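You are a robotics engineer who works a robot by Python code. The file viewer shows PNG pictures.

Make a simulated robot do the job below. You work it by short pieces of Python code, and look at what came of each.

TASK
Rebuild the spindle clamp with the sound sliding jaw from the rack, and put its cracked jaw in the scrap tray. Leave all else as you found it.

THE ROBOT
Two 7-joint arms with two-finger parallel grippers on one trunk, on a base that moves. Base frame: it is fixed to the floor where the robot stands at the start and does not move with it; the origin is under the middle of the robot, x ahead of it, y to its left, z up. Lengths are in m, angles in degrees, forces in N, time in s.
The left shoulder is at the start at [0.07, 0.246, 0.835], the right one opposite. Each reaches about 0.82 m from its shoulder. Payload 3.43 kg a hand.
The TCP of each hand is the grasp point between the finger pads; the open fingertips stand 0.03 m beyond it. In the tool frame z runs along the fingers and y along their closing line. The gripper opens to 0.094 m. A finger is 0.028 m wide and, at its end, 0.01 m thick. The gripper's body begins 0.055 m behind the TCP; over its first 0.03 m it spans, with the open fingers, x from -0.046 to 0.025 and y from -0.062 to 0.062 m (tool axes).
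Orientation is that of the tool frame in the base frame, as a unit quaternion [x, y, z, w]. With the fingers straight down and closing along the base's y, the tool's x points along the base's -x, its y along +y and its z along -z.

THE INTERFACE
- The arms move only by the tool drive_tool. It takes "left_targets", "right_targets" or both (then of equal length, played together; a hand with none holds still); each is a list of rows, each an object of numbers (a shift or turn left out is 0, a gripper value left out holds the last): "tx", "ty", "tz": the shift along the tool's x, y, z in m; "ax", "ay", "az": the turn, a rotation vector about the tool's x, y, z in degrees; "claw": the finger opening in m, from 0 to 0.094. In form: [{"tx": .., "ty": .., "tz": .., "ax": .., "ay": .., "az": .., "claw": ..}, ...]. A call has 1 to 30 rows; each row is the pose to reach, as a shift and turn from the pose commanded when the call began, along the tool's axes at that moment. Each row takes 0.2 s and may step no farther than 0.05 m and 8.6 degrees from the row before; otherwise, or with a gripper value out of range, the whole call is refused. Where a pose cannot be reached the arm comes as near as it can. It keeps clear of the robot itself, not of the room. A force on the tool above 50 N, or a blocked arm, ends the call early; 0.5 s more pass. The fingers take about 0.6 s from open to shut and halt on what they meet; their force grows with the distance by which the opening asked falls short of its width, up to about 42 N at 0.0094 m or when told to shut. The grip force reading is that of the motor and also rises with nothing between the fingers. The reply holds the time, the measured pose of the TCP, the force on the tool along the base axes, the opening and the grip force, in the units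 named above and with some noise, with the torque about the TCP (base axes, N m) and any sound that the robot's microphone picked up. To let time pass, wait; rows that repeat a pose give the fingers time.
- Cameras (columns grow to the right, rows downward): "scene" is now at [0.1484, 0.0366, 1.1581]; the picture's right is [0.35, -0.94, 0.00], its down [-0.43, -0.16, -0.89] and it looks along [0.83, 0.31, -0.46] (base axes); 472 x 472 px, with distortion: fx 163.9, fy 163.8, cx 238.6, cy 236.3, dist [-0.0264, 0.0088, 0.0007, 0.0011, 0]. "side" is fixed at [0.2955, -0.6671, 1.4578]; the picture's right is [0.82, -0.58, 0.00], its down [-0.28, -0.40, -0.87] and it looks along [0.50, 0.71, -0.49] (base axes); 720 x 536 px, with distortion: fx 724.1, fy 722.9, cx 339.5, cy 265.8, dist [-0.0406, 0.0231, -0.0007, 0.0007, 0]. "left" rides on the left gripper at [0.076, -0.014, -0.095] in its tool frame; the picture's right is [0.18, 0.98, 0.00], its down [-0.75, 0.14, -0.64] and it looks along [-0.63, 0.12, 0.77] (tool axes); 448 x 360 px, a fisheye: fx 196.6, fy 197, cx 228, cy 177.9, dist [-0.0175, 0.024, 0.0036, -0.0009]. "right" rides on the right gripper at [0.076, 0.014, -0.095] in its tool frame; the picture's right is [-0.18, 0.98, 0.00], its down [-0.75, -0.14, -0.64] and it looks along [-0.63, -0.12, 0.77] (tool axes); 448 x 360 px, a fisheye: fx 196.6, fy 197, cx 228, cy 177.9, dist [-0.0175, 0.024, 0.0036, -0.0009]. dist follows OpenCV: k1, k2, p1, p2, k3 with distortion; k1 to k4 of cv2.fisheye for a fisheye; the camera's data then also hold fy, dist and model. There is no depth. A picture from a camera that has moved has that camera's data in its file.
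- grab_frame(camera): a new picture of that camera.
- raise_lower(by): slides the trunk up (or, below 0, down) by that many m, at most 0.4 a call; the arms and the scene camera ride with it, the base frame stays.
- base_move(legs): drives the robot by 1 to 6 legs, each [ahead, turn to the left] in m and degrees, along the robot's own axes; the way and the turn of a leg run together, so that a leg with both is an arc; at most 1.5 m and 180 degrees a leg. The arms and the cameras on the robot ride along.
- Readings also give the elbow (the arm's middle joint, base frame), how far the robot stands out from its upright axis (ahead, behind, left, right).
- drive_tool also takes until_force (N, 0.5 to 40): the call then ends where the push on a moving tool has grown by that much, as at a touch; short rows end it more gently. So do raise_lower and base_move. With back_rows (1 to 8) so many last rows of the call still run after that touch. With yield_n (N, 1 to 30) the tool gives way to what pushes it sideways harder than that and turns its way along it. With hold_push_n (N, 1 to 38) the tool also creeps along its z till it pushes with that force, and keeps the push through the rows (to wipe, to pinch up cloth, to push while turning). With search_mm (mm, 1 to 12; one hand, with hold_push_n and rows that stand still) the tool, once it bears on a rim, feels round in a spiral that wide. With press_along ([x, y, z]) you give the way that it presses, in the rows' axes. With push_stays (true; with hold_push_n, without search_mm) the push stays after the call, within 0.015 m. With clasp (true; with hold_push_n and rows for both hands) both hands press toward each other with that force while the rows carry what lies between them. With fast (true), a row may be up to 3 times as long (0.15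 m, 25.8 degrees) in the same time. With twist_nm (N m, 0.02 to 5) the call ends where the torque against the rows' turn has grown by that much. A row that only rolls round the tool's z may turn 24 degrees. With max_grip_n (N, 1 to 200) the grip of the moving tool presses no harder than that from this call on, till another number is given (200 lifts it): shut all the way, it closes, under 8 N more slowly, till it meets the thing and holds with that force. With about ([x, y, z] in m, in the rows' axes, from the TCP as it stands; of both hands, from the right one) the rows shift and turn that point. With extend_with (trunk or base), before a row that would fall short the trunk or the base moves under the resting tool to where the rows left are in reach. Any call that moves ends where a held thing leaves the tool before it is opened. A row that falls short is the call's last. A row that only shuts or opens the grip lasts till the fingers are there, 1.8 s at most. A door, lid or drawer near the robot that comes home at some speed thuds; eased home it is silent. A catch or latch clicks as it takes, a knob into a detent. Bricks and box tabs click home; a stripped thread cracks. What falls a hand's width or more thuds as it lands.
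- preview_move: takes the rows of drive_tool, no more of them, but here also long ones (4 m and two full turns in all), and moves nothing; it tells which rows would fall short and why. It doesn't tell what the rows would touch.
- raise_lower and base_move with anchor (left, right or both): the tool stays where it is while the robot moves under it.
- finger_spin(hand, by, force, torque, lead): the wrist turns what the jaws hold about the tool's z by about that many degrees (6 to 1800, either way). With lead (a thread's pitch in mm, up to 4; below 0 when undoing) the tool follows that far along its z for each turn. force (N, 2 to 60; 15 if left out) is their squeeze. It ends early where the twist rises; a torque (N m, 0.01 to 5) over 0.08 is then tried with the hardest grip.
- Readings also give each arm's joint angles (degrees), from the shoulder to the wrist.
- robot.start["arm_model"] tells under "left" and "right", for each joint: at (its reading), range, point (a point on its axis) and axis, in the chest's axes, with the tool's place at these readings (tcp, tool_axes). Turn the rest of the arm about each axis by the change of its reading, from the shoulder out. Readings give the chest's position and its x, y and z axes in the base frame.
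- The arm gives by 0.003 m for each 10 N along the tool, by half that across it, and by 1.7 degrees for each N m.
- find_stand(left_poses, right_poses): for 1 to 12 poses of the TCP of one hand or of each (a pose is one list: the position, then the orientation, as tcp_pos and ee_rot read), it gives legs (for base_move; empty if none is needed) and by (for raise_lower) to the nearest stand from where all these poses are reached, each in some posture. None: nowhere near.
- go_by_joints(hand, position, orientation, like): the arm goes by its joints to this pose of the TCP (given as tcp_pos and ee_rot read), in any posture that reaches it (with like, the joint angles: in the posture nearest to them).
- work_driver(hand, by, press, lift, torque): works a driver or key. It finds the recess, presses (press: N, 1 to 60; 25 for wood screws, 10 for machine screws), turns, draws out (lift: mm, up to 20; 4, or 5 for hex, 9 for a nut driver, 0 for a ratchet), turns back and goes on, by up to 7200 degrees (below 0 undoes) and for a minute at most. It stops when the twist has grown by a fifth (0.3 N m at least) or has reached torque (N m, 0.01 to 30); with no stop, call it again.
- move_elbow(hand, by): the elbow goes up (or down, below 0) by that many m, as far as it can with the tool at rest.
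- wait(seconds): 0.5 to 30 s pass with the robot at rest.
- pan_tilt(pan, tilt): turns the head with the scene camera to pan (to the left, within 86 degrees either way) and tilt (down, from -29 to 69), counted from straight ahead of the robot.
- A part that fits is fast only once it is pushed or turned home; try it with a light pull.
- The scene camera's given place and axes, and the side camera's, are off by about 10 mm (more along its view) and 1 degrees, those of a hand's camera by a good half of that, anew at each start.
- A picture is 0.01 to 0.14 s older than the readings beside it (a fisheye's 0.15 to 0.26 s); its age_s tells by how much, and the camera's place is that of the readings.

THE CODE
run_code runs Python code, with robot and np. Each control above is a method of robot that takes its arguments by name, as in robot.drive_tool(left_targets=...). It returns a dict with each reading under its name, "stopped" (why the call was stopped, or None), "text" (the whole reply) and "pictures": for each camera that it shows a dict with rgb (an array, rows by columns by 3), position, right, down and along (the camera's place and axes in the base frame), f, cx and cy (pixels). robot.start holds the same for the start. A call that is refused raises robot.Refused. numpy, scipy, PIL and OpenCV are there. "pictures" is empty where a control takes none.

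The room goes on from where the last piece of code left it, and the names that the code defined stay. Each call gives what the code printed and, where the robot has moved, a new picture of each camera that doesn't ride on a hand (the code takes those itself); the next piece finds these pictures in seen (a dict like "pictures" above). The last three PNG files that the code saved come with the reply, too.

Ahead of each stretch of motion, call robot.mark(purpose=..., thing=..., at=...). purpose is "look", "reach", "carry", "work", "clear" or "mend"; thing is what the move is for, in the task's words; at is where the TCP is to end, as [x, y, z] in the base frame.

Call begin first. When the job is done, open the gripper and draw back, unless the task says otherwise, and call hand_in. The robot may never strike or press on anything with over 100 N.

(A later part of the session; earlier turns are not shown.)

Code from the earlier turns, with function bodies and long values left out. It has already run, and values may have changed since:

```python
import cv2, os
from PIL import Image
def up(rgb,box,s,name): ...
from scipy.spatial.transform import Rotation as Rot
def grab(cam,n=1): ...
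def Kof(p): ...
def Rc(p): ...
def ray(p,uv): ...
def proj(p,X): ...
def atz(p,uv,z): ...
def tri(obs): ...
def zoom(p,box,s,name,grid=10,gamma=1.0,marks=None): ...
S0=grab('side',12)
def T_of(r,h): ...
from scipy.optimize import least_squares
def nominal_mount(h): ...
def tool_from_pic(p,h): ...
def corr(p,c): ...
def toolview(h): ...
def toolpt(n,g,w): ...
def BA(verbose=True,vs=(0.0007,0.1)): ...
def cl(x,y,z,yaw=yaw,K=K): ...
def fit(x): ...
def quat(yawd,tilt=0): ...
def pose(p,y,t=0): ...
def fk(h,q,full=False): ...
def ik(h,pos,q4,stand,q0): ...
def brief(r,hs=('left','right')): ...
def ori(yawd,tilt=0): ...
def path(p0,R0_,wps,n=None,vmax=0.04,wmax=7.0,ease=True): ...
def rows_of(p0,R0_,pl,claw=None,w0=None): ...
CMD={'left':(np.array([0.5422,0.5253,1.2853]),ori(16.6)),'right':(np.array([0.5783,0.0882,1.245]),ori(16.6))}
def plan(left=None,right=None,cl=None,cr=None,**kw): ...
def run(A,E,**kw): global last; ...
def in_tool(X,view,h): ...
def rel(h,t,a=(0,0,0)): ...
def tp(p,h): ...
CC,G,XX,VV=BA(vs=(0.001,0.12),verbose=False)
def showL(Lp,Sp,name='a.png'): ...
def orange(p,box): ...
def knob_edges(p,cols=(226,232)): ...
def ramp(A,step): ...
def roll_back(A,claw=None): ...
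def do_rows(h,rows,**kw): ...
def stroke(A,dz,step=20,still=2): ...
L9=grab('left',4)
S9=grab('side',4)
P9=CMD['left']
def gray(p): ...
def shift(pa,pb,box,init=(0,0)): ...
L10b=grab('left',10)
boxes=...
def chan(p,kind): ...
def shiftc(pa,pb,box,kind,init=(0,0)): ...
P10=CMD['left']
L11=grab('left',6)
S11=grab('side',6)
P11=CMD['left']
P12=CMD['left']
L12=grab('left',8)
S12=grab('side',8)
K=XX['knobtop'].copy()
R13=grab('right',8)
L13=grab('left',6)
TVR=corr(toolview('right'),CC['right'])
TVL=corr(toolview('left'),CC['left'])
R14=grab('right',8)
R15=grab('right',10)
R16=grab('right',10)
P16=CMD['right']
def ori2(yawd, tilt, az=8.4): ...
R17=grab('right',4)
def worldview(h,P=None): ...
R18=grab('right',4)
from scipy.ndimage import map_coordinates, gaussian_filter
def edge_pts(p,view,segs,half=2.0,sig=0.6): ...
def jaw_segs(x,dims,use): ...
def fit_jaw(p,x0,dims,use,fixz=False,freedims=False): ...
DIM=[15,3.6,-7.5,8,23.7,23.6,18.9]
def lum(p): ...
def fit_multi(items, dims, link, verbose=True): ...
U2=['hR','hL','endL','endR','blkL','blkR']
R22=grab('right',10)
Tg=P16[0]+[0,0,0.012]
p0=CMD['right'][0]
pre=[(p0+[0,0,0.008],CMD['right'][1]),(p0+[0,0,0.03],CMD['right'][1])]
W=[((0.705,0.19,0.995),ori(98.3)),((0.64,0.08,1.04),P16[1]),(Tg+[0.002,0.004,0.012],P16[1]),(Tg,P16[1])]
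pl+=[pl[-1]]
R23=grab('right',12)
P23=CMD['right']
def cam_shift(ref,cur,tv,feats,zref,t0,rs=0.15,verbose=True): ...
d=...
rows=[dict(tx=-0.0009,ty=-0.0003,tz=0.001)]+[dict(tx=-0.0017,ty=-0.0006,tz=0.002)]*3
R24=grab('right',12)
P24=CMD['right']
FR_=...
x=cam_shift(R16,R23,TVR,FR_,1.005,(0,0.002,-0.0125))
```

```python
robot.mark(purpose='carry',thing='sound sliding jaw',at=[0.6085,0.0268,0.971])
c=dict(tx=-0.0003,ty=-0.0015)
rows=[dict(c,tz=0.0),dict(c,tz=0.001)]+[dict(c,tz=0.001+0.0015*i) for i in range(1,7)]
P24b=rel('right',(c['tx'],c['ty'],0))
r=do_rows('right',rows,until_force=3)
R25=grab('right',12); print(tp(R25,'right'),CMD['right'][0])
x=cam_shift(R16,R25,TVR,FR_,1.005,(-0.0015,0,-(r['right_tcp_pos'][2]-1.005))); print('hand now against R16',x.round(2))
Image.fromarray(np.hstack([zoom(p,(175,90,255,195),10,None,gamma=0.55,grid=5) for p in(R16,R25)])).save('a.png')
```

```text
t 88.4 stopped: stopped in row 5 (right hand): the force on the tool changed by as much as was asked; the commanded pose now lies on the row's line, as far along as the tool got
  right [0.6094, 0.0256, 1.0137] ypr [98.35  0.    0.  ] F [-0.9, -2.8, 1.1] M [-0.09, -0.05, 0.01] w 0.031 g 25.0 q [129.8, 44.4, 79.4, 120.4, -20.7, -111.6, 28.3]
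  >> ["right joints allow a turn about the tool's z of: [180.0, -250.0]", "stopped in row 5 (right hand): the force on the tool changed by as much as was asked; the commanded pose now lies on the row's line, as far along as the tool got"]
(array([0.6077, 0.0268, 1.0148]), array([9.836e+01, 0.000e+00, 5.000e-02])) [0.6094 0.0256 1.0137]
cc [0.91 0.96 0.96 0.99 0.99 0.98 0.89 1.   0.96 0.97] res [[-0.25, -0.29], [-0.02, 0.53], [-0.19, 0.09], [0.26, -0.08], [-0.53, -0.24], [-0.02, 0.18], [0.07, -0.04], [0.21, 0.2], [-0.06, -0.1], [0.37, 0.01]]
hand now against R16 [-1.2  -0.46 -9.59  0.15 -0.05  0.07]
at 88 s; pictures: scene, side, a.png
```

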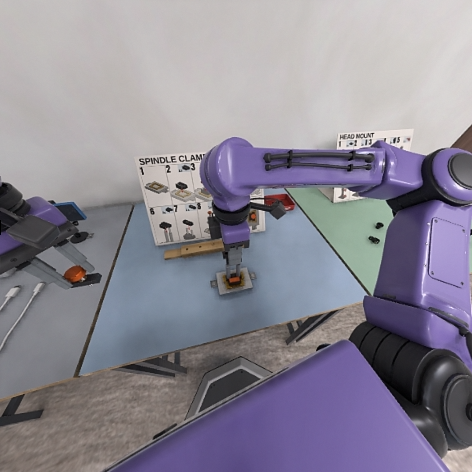

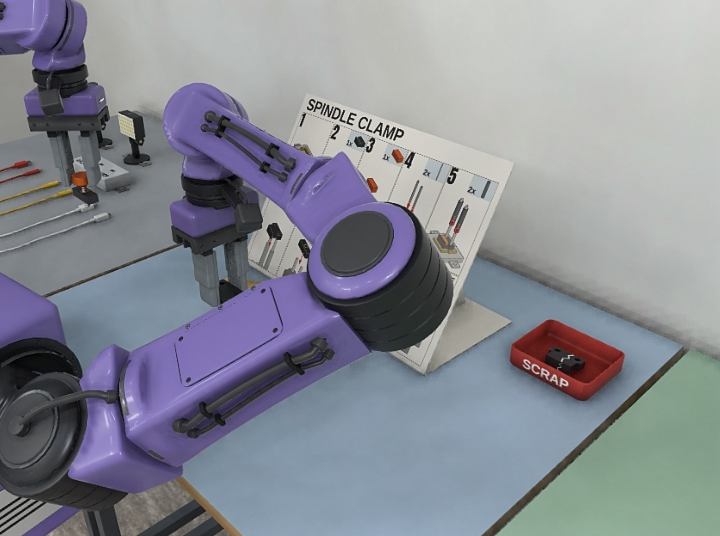

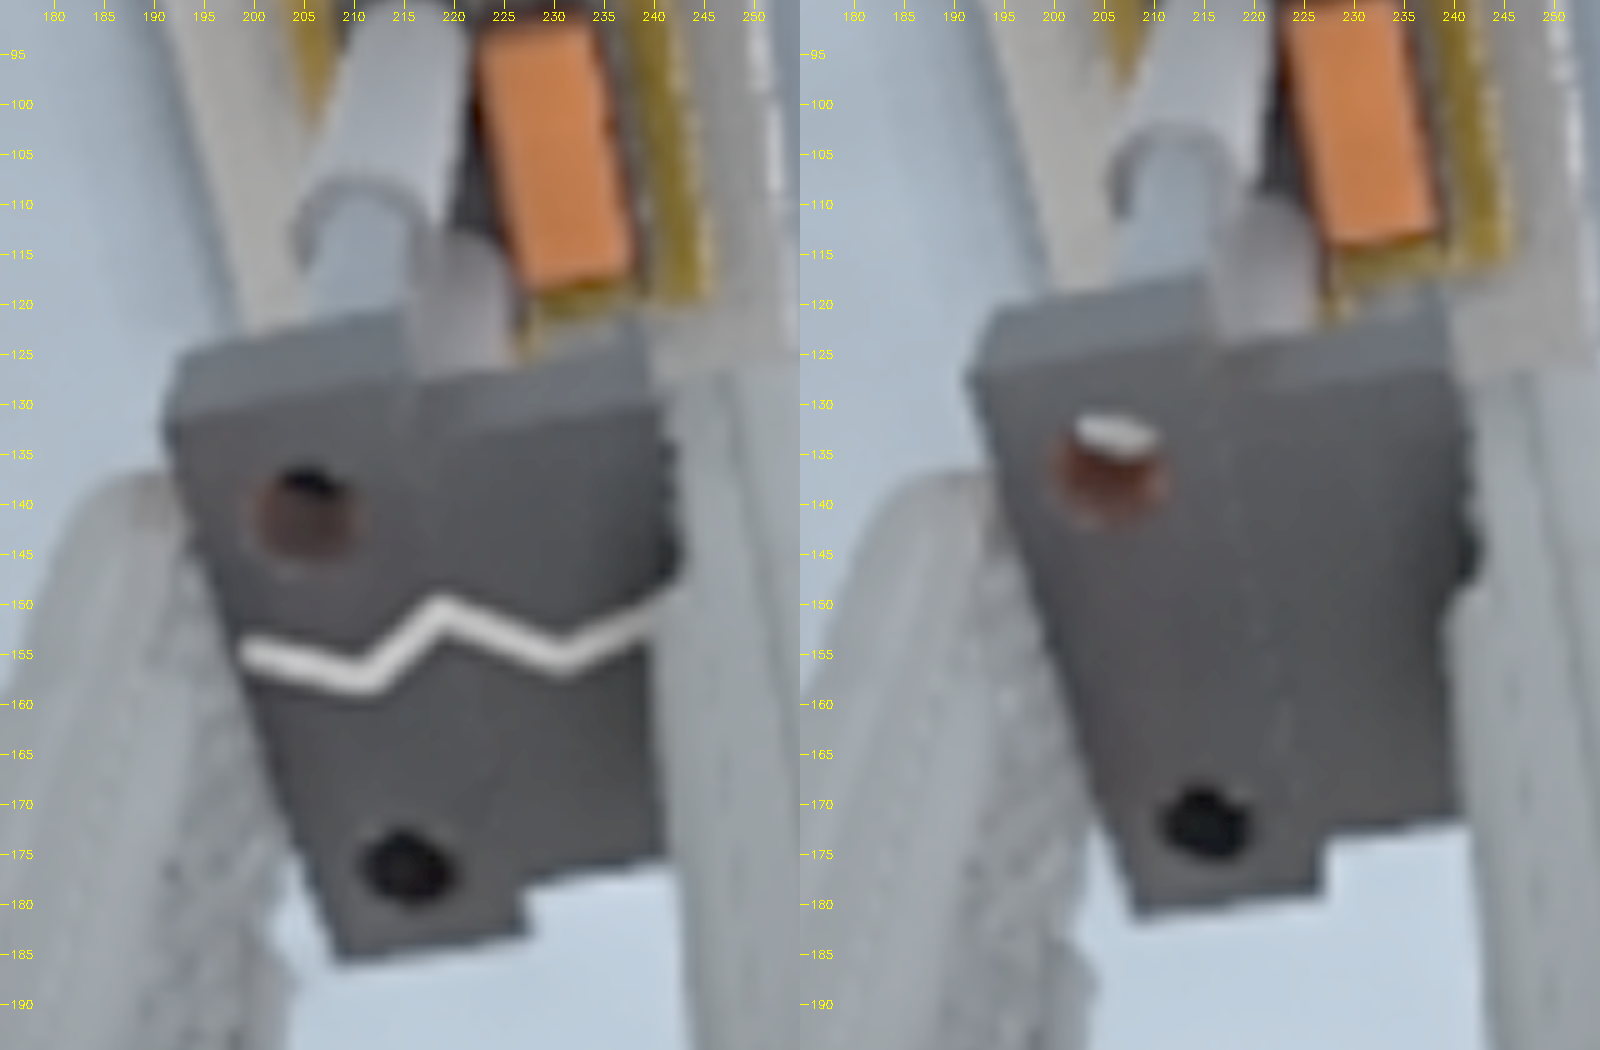

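```python
CMD['right']=(P24b[0]-[0,0,0.001],P24b[1])
c=dict(tx=0.0007,ty=0.0001)
rows=[dict(c,tz=0.0005)]+[dict(c,tz=0.0005+0.0015*i) for i in range(1,6)]
Pb=rel('right',(c['tx'],c['ty'],0))
r=do_rows('right',rows,until_force=6)
R26=grab('right',12); print(tp(R26,'right'),CMD['right'][0])
x=cam_shift(R16,R26,TVR,FR_,1.005,(-0.0008,0,-(r['right_tcp_pos'][2]-1.005))); print('hand now against R16',x.round(2))
Image.fromarray(np.hstack([zoom(p,(175,90,255,195),10,None,gamma=0.55,grid=5) for p in(R25,R26)])).save('a.png')
```

```text
t 89.9 stopped: stopped in row 5 (right hand): the force on the tool changed by as much as was asked; the commanded pose now lies on the row's line, as far along as the tool got
  right [0.6088, 0.0262, 1.0142] ypr [ 9.835e+01 -9.000e-02  7.000e-02] F [-1.8, -0.4, 0.8] M [-0.01, 0.04, -0.02] w 0.031 g 24.9 q [129.8, 44.8, 79.2, 120.5, -20.7, -111.5, 27.9]
  >> ["right joints allow a turn about the tool's z of: [180.0, -250.0]", "stopped in row 5 (right hand): the force on the tool changed by as much as was asked; the commanded pose now lies on the row's line, as far along as the tool got"]
(array([0.6079, 0.0274, 1.0131]), array([ 9.846e+01, -1.500e-01,  2.000e-02])) [0.6088 0.0262 1.0142]
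cc [0.9  0.96 0.97 0.98 0.99 0.99 0.92 1.   0.96 0.97] res [[-0.59, -0.07], [0.02, 0.14], [-0.18, -0.13], [0.4, 0.58], [-0.48, 0.2], [-0.01, -0.07], [0.07, -0.14], [0.02, 0.16], [-0.0, -0.07], [0.35, -0.09]]
hand now against R16 [-1.05 -0.36 -9.05  0.15 -0.02  0.03]
at 90 s; pictures: scene, side, a.png
```

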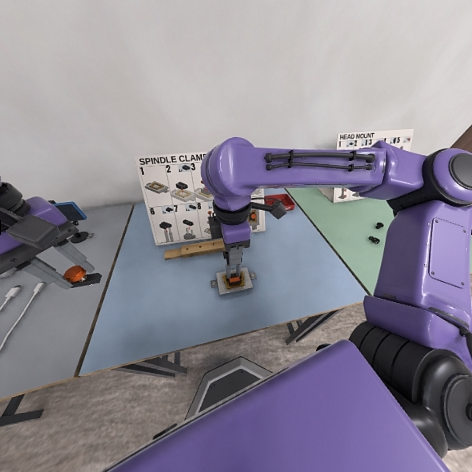

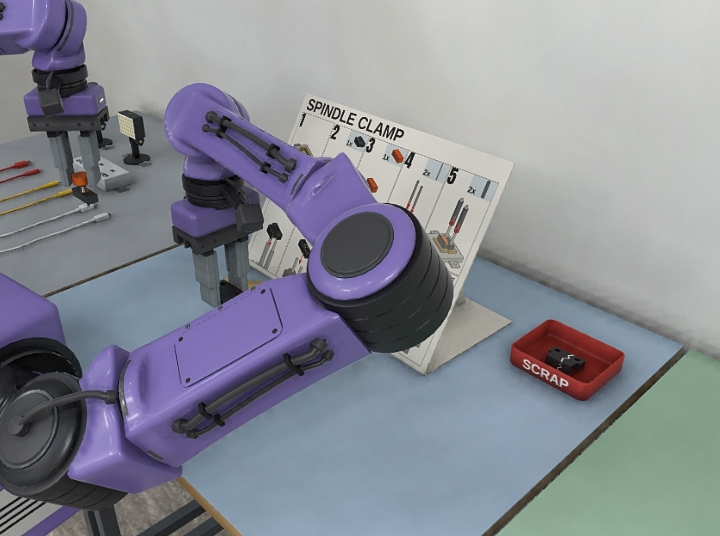

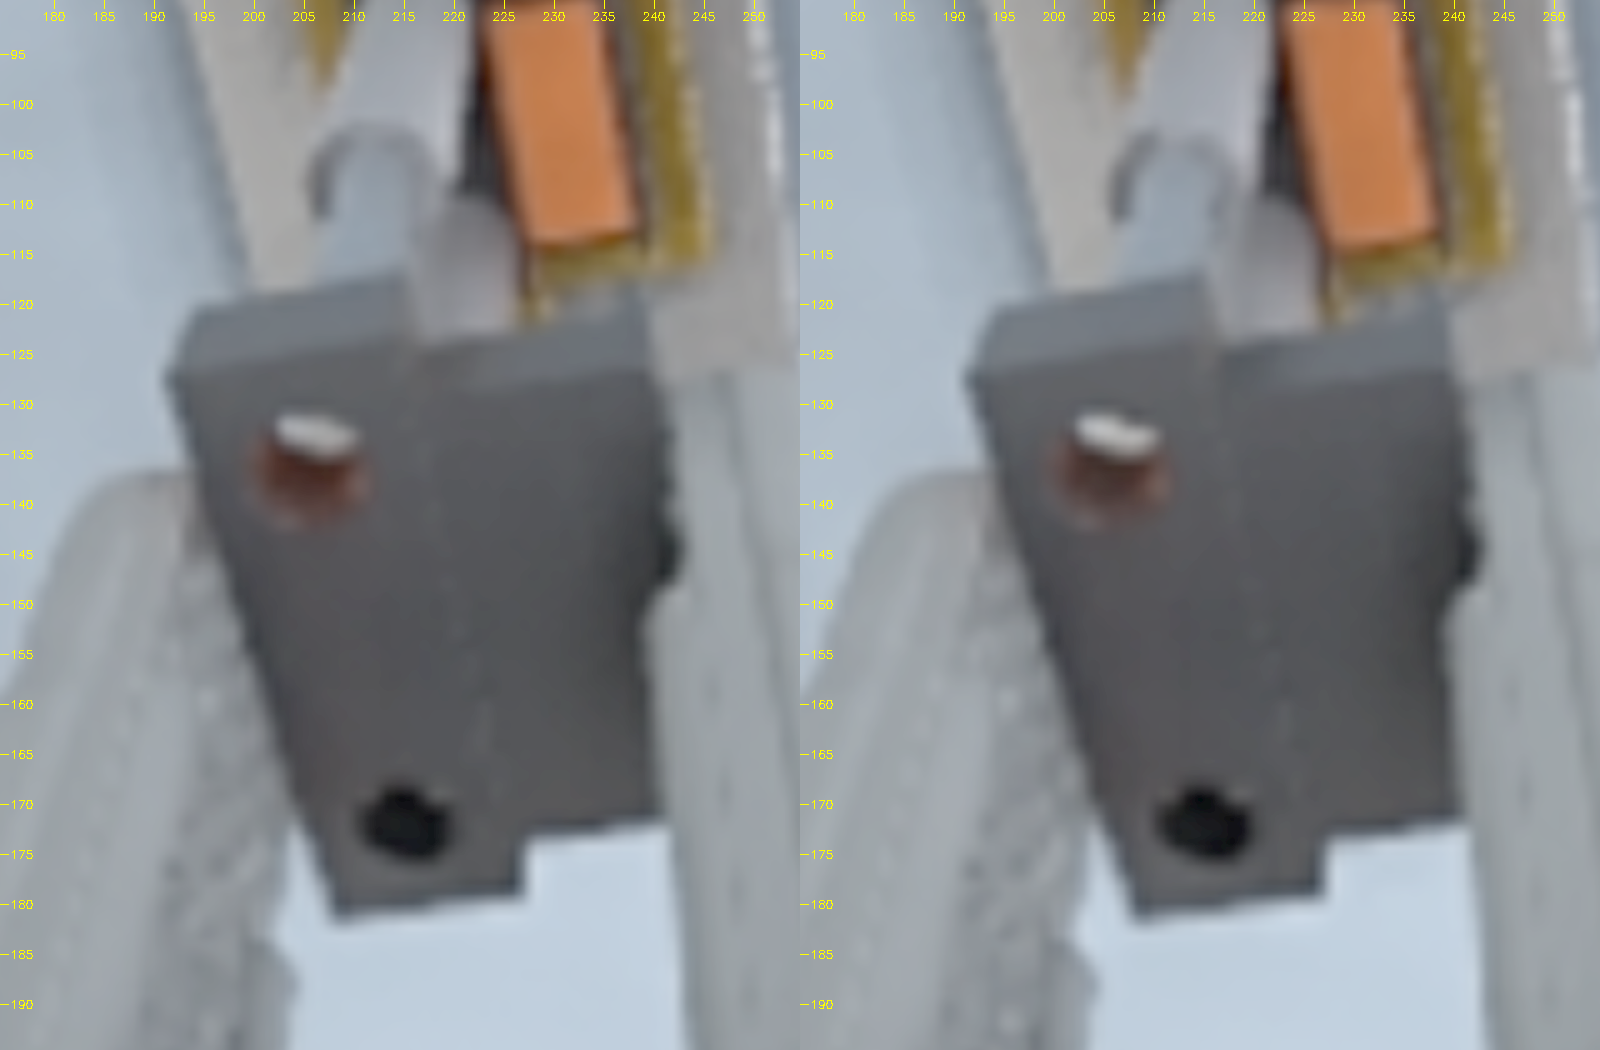

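```python
def rod_segs(x,r,ztop,zlo):
    # silhouette lines of a vertical cylinder + far rim of its top
    o=np.array(TVR['position'])*1e3; d=np.array(x)-o[:2]; L_=np.linalg.norm(d); d/=L_; nn=np.array([-d[1],d[0]])
    out=[]
    for s in(1,-1):
        c=np.array(x)+s*nn*r*np.sqrt(1-(r/L_)**2)-d*r*r/L_
        z=np.linspace(ztop+2,zlo,12); P_=np.c_[np.tile(c,(12,1)),z]*1e-3; out.append((P_,P_+[0,0,1e-4]))
    a0=np.arctan2(d[1],d[0]); t=a0+np.linspace(-.7,.7,7); f=lambda t:np.c_[x[0]+(r-.7)*np.cos(t),x[1]+(r-.7)*np.sin(t),np.full(len(t),ztop)]*1e-3
    out.append((f(t),f(t+.01))); return out
def fit_rod(p,x0,ztop,zlo):
    v=np.array([*x0,3.4])
    for it in range(3):
        M=edge_pts(lum(p),TVR,rod_segs(v[:2],v[2],ztop,zlo),half=1.8 if it<1 else 1.2)
        s=least_squares(lambda y:np.concatenate([((proj(TVR,S_[0])-m[:,:2])*m[:,2:4]).sum(1)*m[:,4] for S_,m in zip(rod_segs(y[:2],y[2],ztop,zlo),M)]),v,loss='soft_l1',f_scale=.3); v=s.x
    return v
for nm,p,zt,y0 in(('R15',R15,-11.7,-8),('R14',R14,-9.2,-6.5),('R13',R13,48,-11.4)):
    a=fit_rod(p,(13.5,y0),zt,zt+26); b=fit_rod(p,(-16.5,y0),zt,zt+26)
    print(nm,a.round(2),b.round(2),'gap',np.linalg.norm((a-b)[:2]).round(2),'yaw',np.degrees(np.arctan2(a[1]-b[1],a[0]-b[0])).round(2),'mid',((a+b)/2)[:2].round(2))
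    if nm=='R15': mk=np.vstack([proj(TVR,s_[0]) for v in(a,b) for s_ in rod_segs(v[:2],v[2],zt,zt+26)])
zoom(R15,(180,115,250,215),10,'a.png',gamma=0.55,grid=5,marks=mk)
R26b=grab('right',30)
for nm,p,z in(('R16',R16,19.3),('R17',R17,19.3),('R18',R18,19.3),('R22',R22,23.3),('R26',R26b,23.3)):
    for use in(['hR','hL'],['hL','endL','endR','blkL','blkR'],['endL','endR','blkL','blkR','backL']):
        x_,_,e=fit_jaw(lum(p),[-1.8 if z<20 else -.5,-8.2,z,0],np.array([15,3.6,-7.9,8,23.7,23.7,18.9]),use,fixz=True); print(nm,use,x_[:2].round(2),np.degrees(x_[3]).round(2),round(e,2))
zoom(R26b,(185,100,250,190),12,'b.png',gamma=0.45,grid=5)
```

```text
R15 [13.16 -8.5   3.55] [-17.28  -8.71   3.5 ] gap 30.44 yaw 0.39 mid [-2.06 -8.61]
R14 [11.94 -6.59  3.27] [-18.29  -7.12   3.59] gap 30.23 yaw 1.01 mid [-3.17 -6.85]
R13 [ 13.66 -11.5    3.51] [-17.33 -11.98   3.54] gap 30.99 yaw 0.89 mid [ -1.84 -11.74]
R16 ['hR', 'hL'] [-2.25 -8.19] 0.17 0.33
R16 ['hL', 'endL', 'endR', 'blkL', 'blkR'] [-2.4  -8.81] -2.18 0.34
R16 ['endL', 'endR', 'blkL', 'blkR', 'backL'] [-1.99 -8.49] -0.55 0.29
R17 ['hR', 'hL'] [-2.68 -8.42] -0.45 0.46
R17 ['hL', 'endL', 'endR', 'blkL', 'blkR'] [-2.88 -9.62] -5.03 0.34
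R17 ['endL', 'endR', 'blkL', 'blkR', 'backL'] [-1.54 -8.68] -0.05 0.25
R18 ['hR', 'hL'] [-2.35 -8.31] -0.12 0.39
R18 ['hL', 'endL', 'endR', 'blkL', 'blkR'] [-3.06 -9.62] -4.96 0.38
R18 ['endL', 'endR', 'blkL', 'blkR', 'backL'] [-1.6  -9.64] 0.17 0.28
R22 ['hR', 'hL'] [-1.05 -8.48] 0.07 0.31
R22 ['hL', 'endL', 'endR', 'blkL', 'blkR'] [-1.12 -8.34] 0.6 0.4
R22 ['endL', 'endR', 'blkL', 'blkR', 'backL'] [-0.9  -8.15] 1.5 0.42
R26 ['hR', 'hL'] [-1.29 -7.99] 1.84 0.42
R26 ['hL', 'endL', 'endR', 'blkL', 'blkR'] [-1.21 -8.76] -1.08 0.35
R26 ['endL', 'endR', 'blkL', 'blkR', 'backL'] [-0.73 -8.19] 0.68 0.29
at 90 s; pictures: a.png, b.png
```

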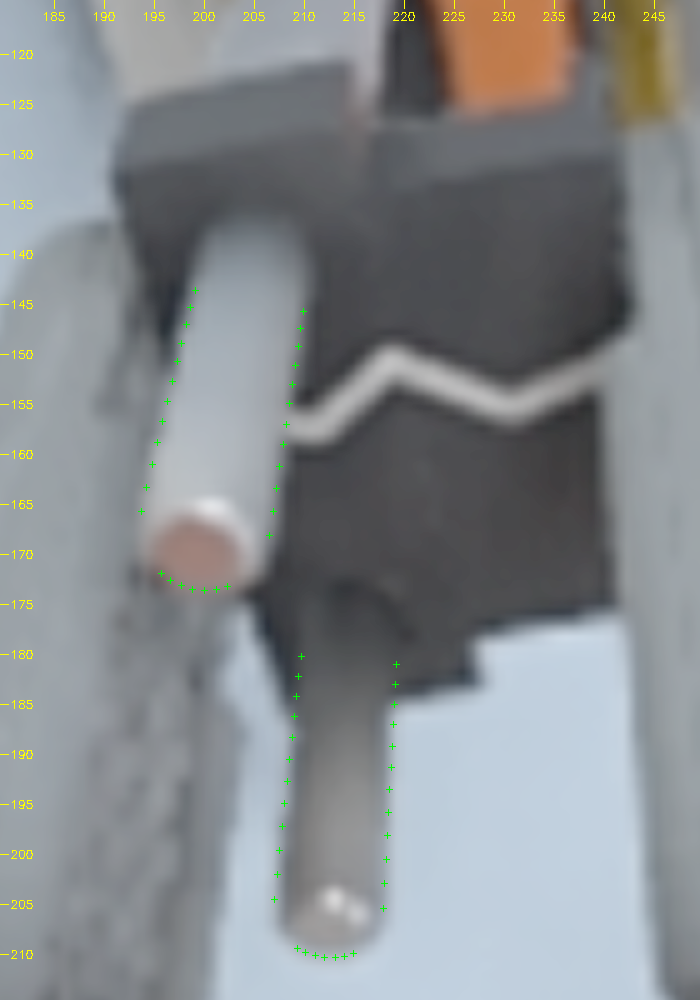

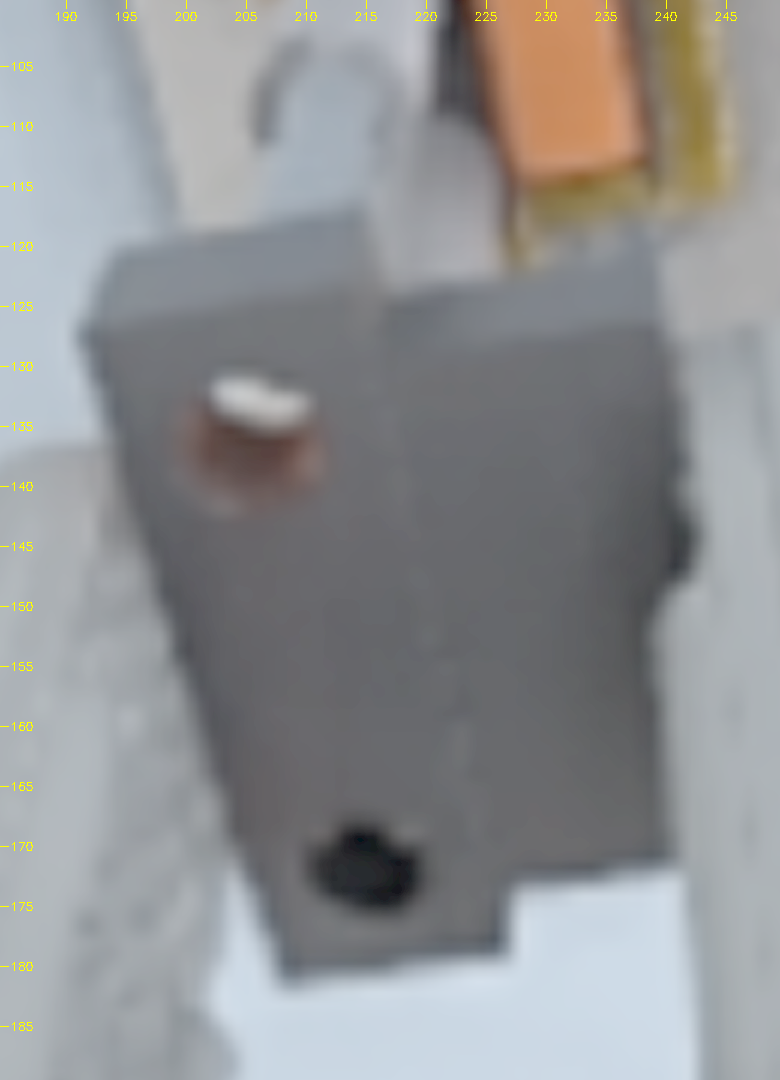

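```python
robot.mark(purpose='work',thing='sound sliding jaw',at=[0.6085,0.0262,0.971])
r=robot.drive_tool(right_targets=[dict(tz=0.0)]*3,hold_push_n=6,search_mm=2); last=r; brief(r,['right'])
R27=grab('right',12); print(tp(R27,'right'))
Image.fromarray(np.hstack([zoom(p,(175,85,255,215),8,None,gamma=0.55,grid=5) for p in(R15,R27)])).save('a.png')
```

```text
t 97.4 stopped: stopped in row 3 (right hand): it sank and bears again, or is held from two sides; the commanded pose is now the measured one
  right [0.609, 0.025, 0.9728] ypr [ 9.876e+01  4.000e-02 -4.800e-01] F [-2.2, -0.9, 0.4] M [-0.03, 0.06, -0.02] w 0.031 g 24.6 q [126.3, 45.8, 76.7, 124.8, -29.2, -105.4, 26.4]
  >> ["right joints allow a turn about the tool's z of: [190.0, -250.0]", 'the right tool went since the first touch: [-0.0006, -0.0008, -0.0417]', 'stopped in row 3 (right hand): it sank and bears again, or is held from two sides; the commanded pose is now the measured one']
(array([0.6078, 0.0249, 0.9724]), array([98.83, -0.  , -0.5 ]))
at 97 s; pictures: scene, side, a.png
```

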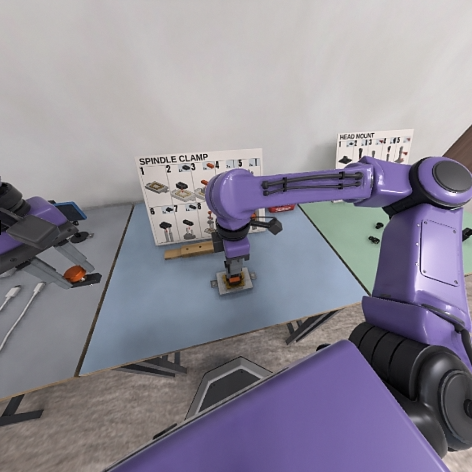

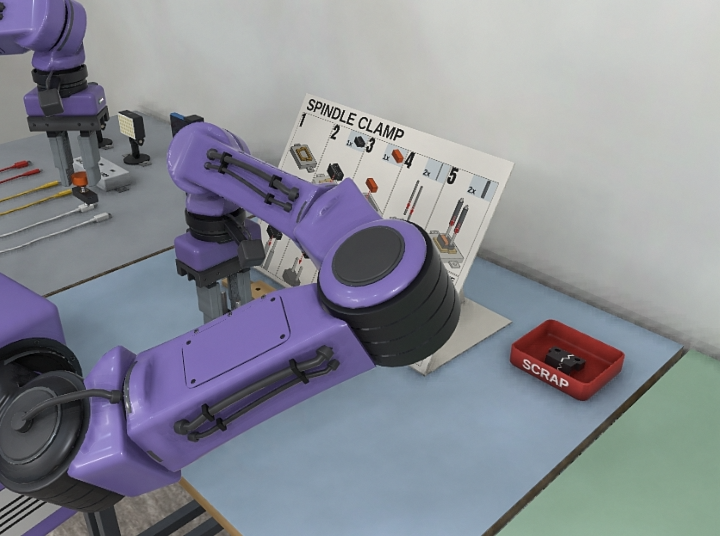

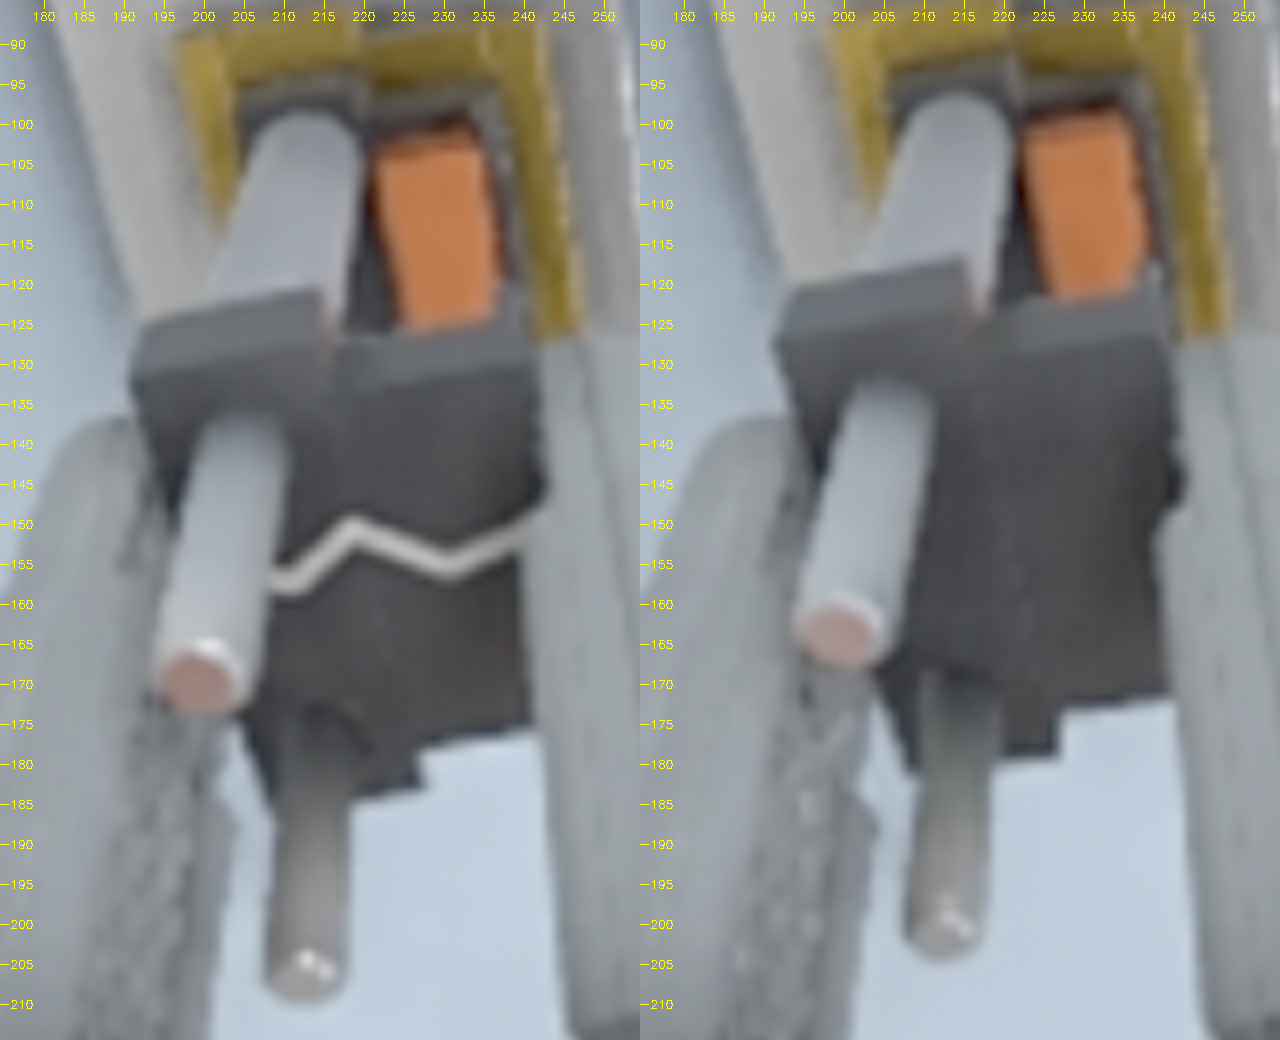

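```python
CMD['right']=(np.array([0.6085,0.025,0.9726]),ori(98.6)); p0=CMD['right'][0]
robot.mark(purpose='clear',thing='sound sliding jaw',at=[0.6085,0.025,1.03])
pre=[CMD['right']]+[(p0+[0,0,d],ori(98.6)) for d in (0.012,0.035,0.058)]
r=run({'right_targets':rows_of(*CMD['right'],pre,0.05)},{'right':pre[-1]})
R28=grab('right',6)
Rw=[((0.628,-0.035,1.085),ori(98.6)),((0.68,-0.18,1.17),ori(98.6))]
Lw=[((0.597,0.09,1.095),P12[1]),(P12[0]+[0,0.001,0.03],P12[1]),(P12[0],P12[1])]
pr=path(*CMD['right'],Rw,n=9); pl=path(*CMD['left'],Lw,n=14,vmax=0.03)
pl=[CMD['left']]*1+pl+[pl[-1]]; pr=pr+[pr[-1]]*(len(pl)-len(pr))
print([round(float(np.linalg.norm((a[0]-b[0])[:2])),3) for a,b in zip(pl,pr)]); print([a[0].round(3).tolist() for a in pl[-7:]])
A={'left_targets':rows_of(*CMD['left'],pl),'right_targets':rows_of(*CMD['right'],pr)}; E={'left':pl[-1],'right':pr[-1]}
print(robot.preview_move(**A)['text'])
Lw_=grab('left',6); print('bridge in hand',shift(L13,Lw_,(199,102,236,128)))
zoom(R28,(165,60,285,190),7,'a.png',gamma=0.6,grid=5)
```

```text
t 99.0 stopped: None
  right [0.6079, 0.0274, 1.0282] ypr [98.76 -0.12 -0.5 ] F [-0.3, 0.3, -1.0] M [0.03, -0.02, 0.0] w 0.0501 g 0.1 q [132.7, 44.1, 78.7, 119.4, -18.1, -112.5, 27.5]
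  >> ["right joints allow a turn about the tool's z of: [180.0, -250.0]"]
[0.308, 0.318, 0.319, 0.321, 0.323, 0.327, 0.331, 0.328, 0.314, 0.288, 0.262, 0.237, 0.216, 0.215, 0.215, 0.215]
[[0.595, 0.095, 1.095], [0.603, 0.07, 1.093], [0.609, 0.046, 1.087], [0.615, 0.026, 1.073], [0.615, 0.025, 1.053], [0.615, 0.025, 1.043], [0.615, 0.025, 1.043]]
every row is in reach
bridge in hand (0.02, 0.0, 1.0)
at 99 s; pictures: scene, side, a.png
```

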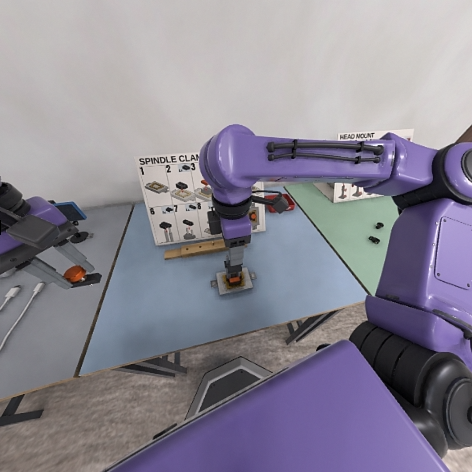

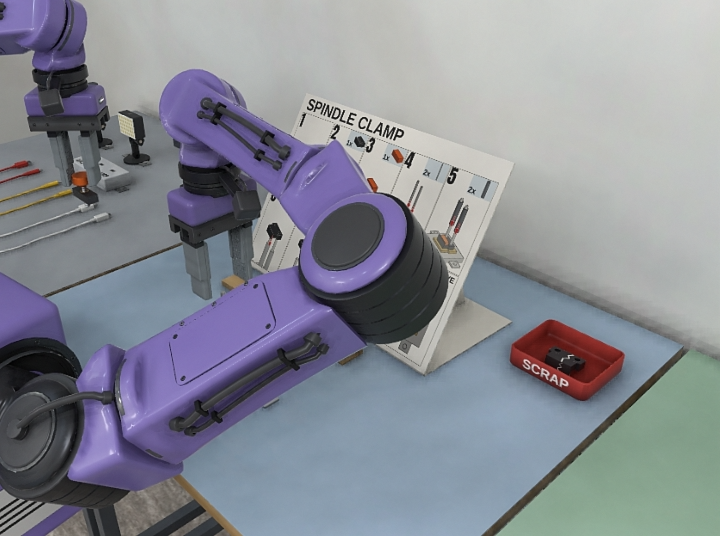

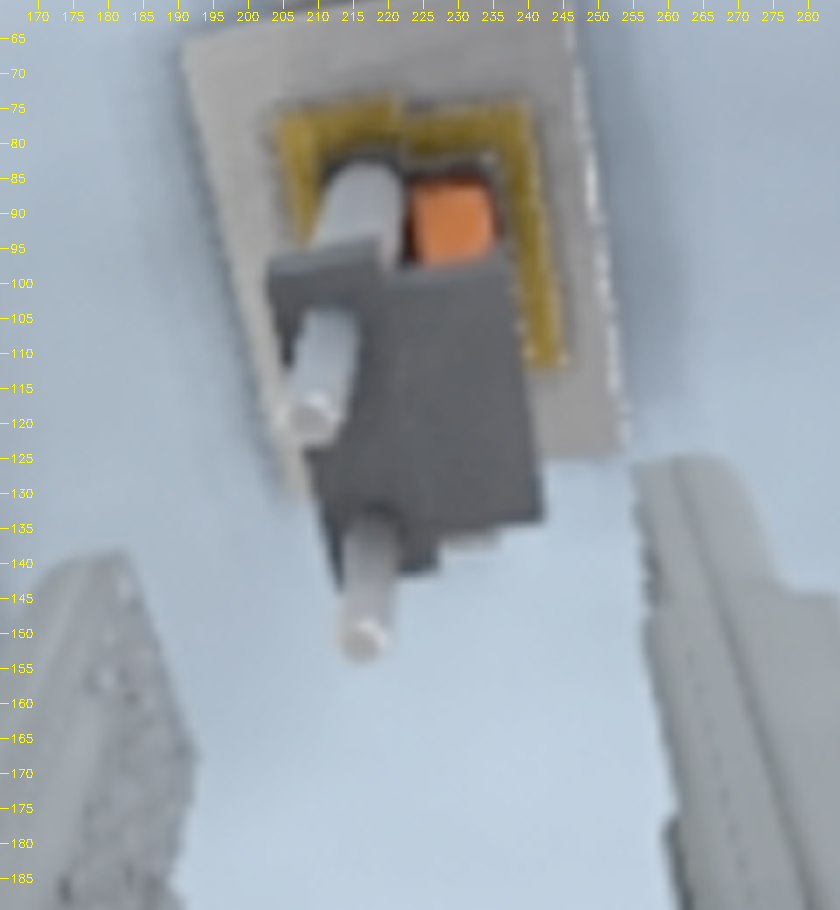

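```python
robot.mark(purpose='carry',thing='spindle with bridge',at=[float(a) for a in P12[0]])
r=run(A,E)
L30=grab('left',12); S30=grab('side',12); print(tp(L30,'left'),CMD['left'][0])
Image.fromarray(np.hstack([zoom(p,(175,45,285,150),7,None,gamma=0.55,grid=5) for p in(L12,L30)])).save('a.png')
Image.fromarray(np.hstack([zoom(p,(200,250,260,345),10,None,gamma=0.55,grid=5) for p in(S12,S30)])).save('b.png')
print('bridge in hand',shift(L12,L30,(199,112,212,126)))
for n,b in list(boxes.items())[2:]: print(n,shift(S0,S30,b))
```

```text
t 102.5 stopped: None
  left [0.6148, 0.0243, 1.0406] ypr [53.64  0.   -0.26] F [-0.4, -0.5, 0.6] M [0.01, 0.03, 0.04] w 0.0263 g 24.5 q [143.1, -4.9, 69.6, 82.1, -4.0, -96.4, 138.1]
  right [0.6805, -0.1821, 1.1713] ypr [98.76 -0.12 -0.5 ] F [0.2, 0.3, -0.7] M [-0.01, 0.01, 0.0] w 0.0501 g 0.1 q [164.3, 61.2, 55.9, 98.9, 19.8, -161.7, 26.7]
  >> ["left joints allow a turn about the tool's z of: [360.0, -50.0]", "right joints allow a turn about the tool's z of: [150.0, -200.0]"]
(array([0.6144, 0.0224, 1.0395]), array([ 5.383e+01,  3.000e-02, -3.300e-01])) [0.6148 0.0252 1.0428]
bridge in hand (-0.09, 0.05, 0.998)
jawL (0.24, 0.26, 0.993)
jawR (0.16, -0.25, 0.994)
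crack (0.14, -0.14, 0.408)
sleeves (-0.14, -0.63, 0.956)
rackhole (0.05, -0.02, 0.997)
at 103 s; pictures: scene, side, a.png, b.png
```

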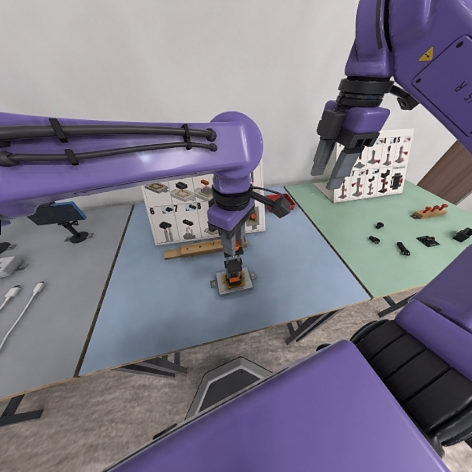

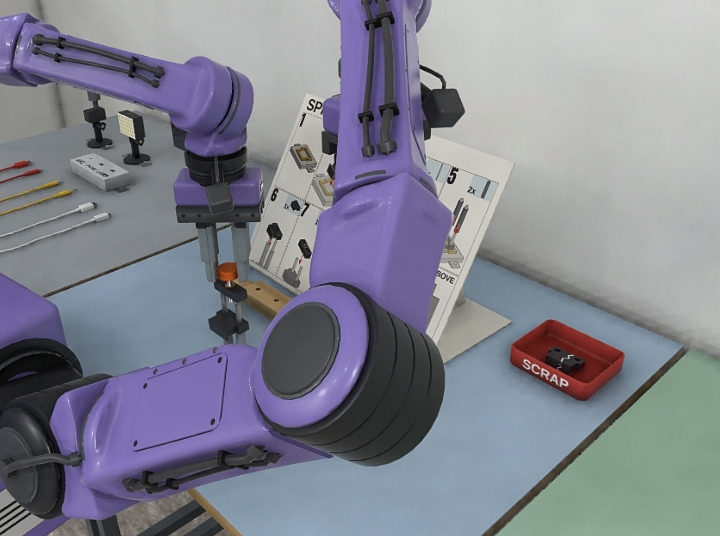

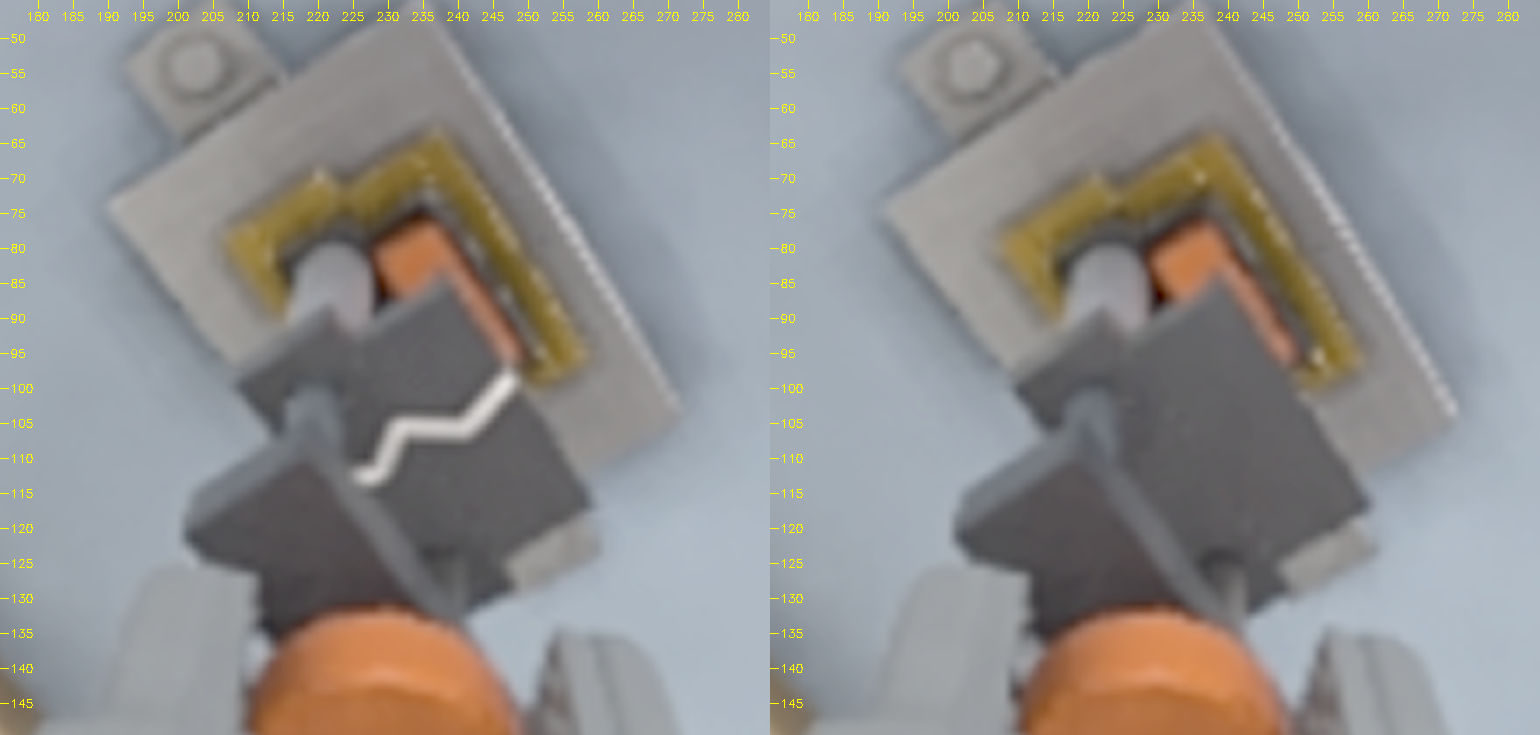

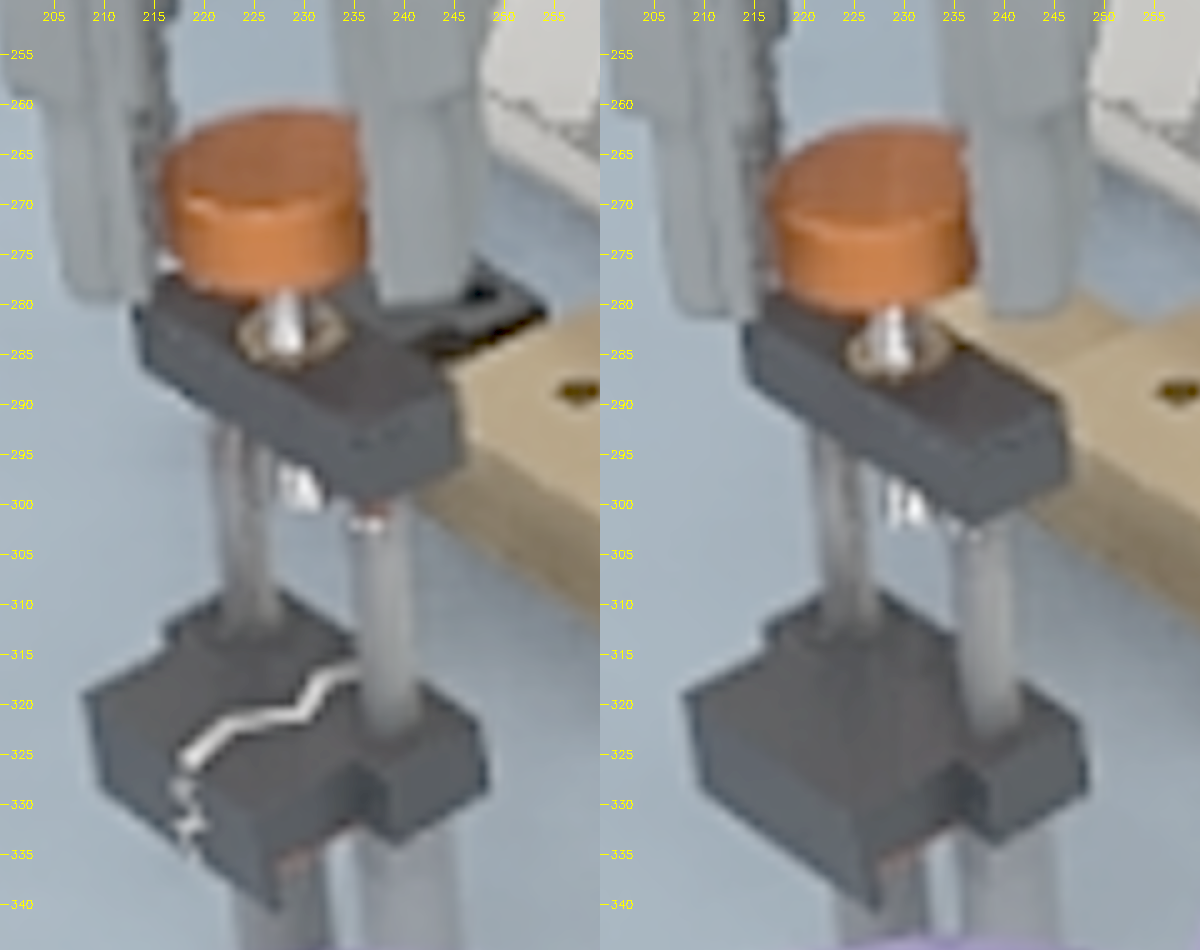

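```python
def feats_for(ref_P,zref,pts):
    wv=worldview('left',ref_P); out=[]
    for X,h in pts:
        u,v=proj(wv,X)[0]; out.append((int(round(u)),int(round(v)),X[2],h))
    return out
FL12=[(191,74,0.861,5),(203,55,0.856,6),(208,79,0.866,4),(237,65,0.866,5),(257,96,0.866,4),(270,103,0.861,5),(234,79,0.883,5),(222,81,0.875,4),(258,117,0.9487,4),(209,100,0.9487,3),(221,91,0.945,4)]
W12=[(atz(worldview('left',P12),(u,v),z),h) for u,v,z,h in FL12]
for nm,ref,P in(('L12',L12,P12),('L11',L11,P11),('L9',L9,P9),('L10',L10b,P10)):
    F_=feats_for(P,P[0][2],W12)
    x=cam_shift(ref,L30,TVL,F_,P[0][2],(0,0,-(1.0405-P[0][2])),verbose=False); print(nm,x.round(2),'world',(P12[1].apply(x[:3])).round(2))
sv=VV['S0']; Xb=np.array([K[0],K[1],0.977])
Jm=np.array([(proj(sv,Xb+np.eye(3)[i]*1e-3)-proj(sv,Xb))[0] for i in range(3)]).T; print(Jm.round(3))
for nm,ref,v0 in(('S0',S0,0),('S9',S9,0),('S11',S11,-4.4),('S12',S12,-10.6)):
    b1=(231,int(303+v0),249,int(311+v0)); b2=(210,int(292+v0),220,int(302+v0))
    print(nm,shift(ref,S30,b1,(0.3,-9-v0)),shift(ref,S30,b2,(0.3,-9-v0)))
```

```text
L12 [-0.46 -0.54  1.3   0.17  0.12  0.06] world [ 0.71  0.06 -1.3 ]
L11 [  0.3   -1.09 -10.36   0.09   0.11   0.04] world [ 0.7  -0.88 10.36]
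L9 [ -0.03  -1.26 -15.34   0.18  -0.1   -1.14] world [ 1.04 -0.71 15.34]
L10 [  0.05  -0.96 -15.1    0.18  -0.11  -0.03] world [ 0.75 -0.6  15.1 ]
[[ 0.717 -0.38  -0.065]
 [-0.251 -0.349 -0.682]]
S0 (0.45, -8.89, 0.883) (-0.05, -8.92, 0.972)
S9 (0.38, -9.17, 0.901) (0.09, -9.06, 0.999)
S11 (0.41, -4.32, 0.897) (0.07, -4.68, 0.991)
S12 (0.7, 1.24, 0.974) (0.75, 1.71, 0.99)
at 103 s; pictures: none, as the robot has not moved
```

```python
robot.mark(purpose='carry',thing='spindle with bridge',at=[0.6138,0.0253,1.029])
c=dict(tx=0.0005,ty=0.00105)
Pc=rel('left',(c['tx'],c['ty'],0))
rows=[dict(c,tz=0.001),dict(c,tz=0.003)]+[dict(c,tz=0.003+0.0015*i) for i in range(1,6)]
r=do_rows('left',rows,until_force=3)
L31=grab('left',12); S31=grab('side',12); print(tp(L31,'left'),CMD['left'][0])
def side_bridge(Sx,g):
    for nm,ref,v0 in(('S0',S0,0),('S9',S9,0),('S11',S11,-4.4)):
        b1=(231,int(303+v0),249,int(311+v0)); b2=(210,int(292+v0),220,int(302+v0))
        print(nm,shift(ref,Sx,b1,(0,g-v0)),shift(ref,Sx,b2,(0,g-v0)))
side_bridge(S31,-4)
x=cam_shift(L11,L31,TVL,feats_for(P11,P11[0][2],W12),P11[0][2],(0,0,0),verbose=False); print(x.round(2))
Image.fromarray(np.hstack([zoom(p,(200,250,260,345),10,None,gamma=0.55,grid=5) for p in(S11,S31)])).save('b.png')
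```

```text
t 104.2 stopped: stopped in row 6 (left hand): the force on the tool changed by as much as was asked; the commanded pose now lies on the row's line, as far along as the tool got
  left [0.6133, 0.024, 1.035] ypr [53.64  0.   -0.26] F [0.4, 0.7, 0.2] M [0.04, -0.07, 0.05] w 0.0263 g 24.5 q [142.2, -4.4, 70.2, 83.3, -5.8, -95.7, 138.9]
  >> ["left joints allow a turn about the tool's z of: [360.0, -50.0]", "stopped in row 6 (left hand): the force on the tool changed by as much as was asked; the commanded pose now lies on the row's line, as far along as the tool got"]
(array([0.6125, 0.023 , 1.0337]), array([53.78, -0.12, -0.26])) [0.6133 0.024  1.035 ]
S0 (-0.37, -4.74, 0.944) (-0.82, -4.56, 0.973)
S9 (-0.49, -4.95, 0.966) (-0.75, -4.68, 0.996)
S11 (-0.48, -0.18, 0.962) (-0.7, -0.32, 0.991)
[ 1.47  0.55 -2.94  0.19  0.06  0.46]
at 104 s; pictures: scene, side, b.png
```

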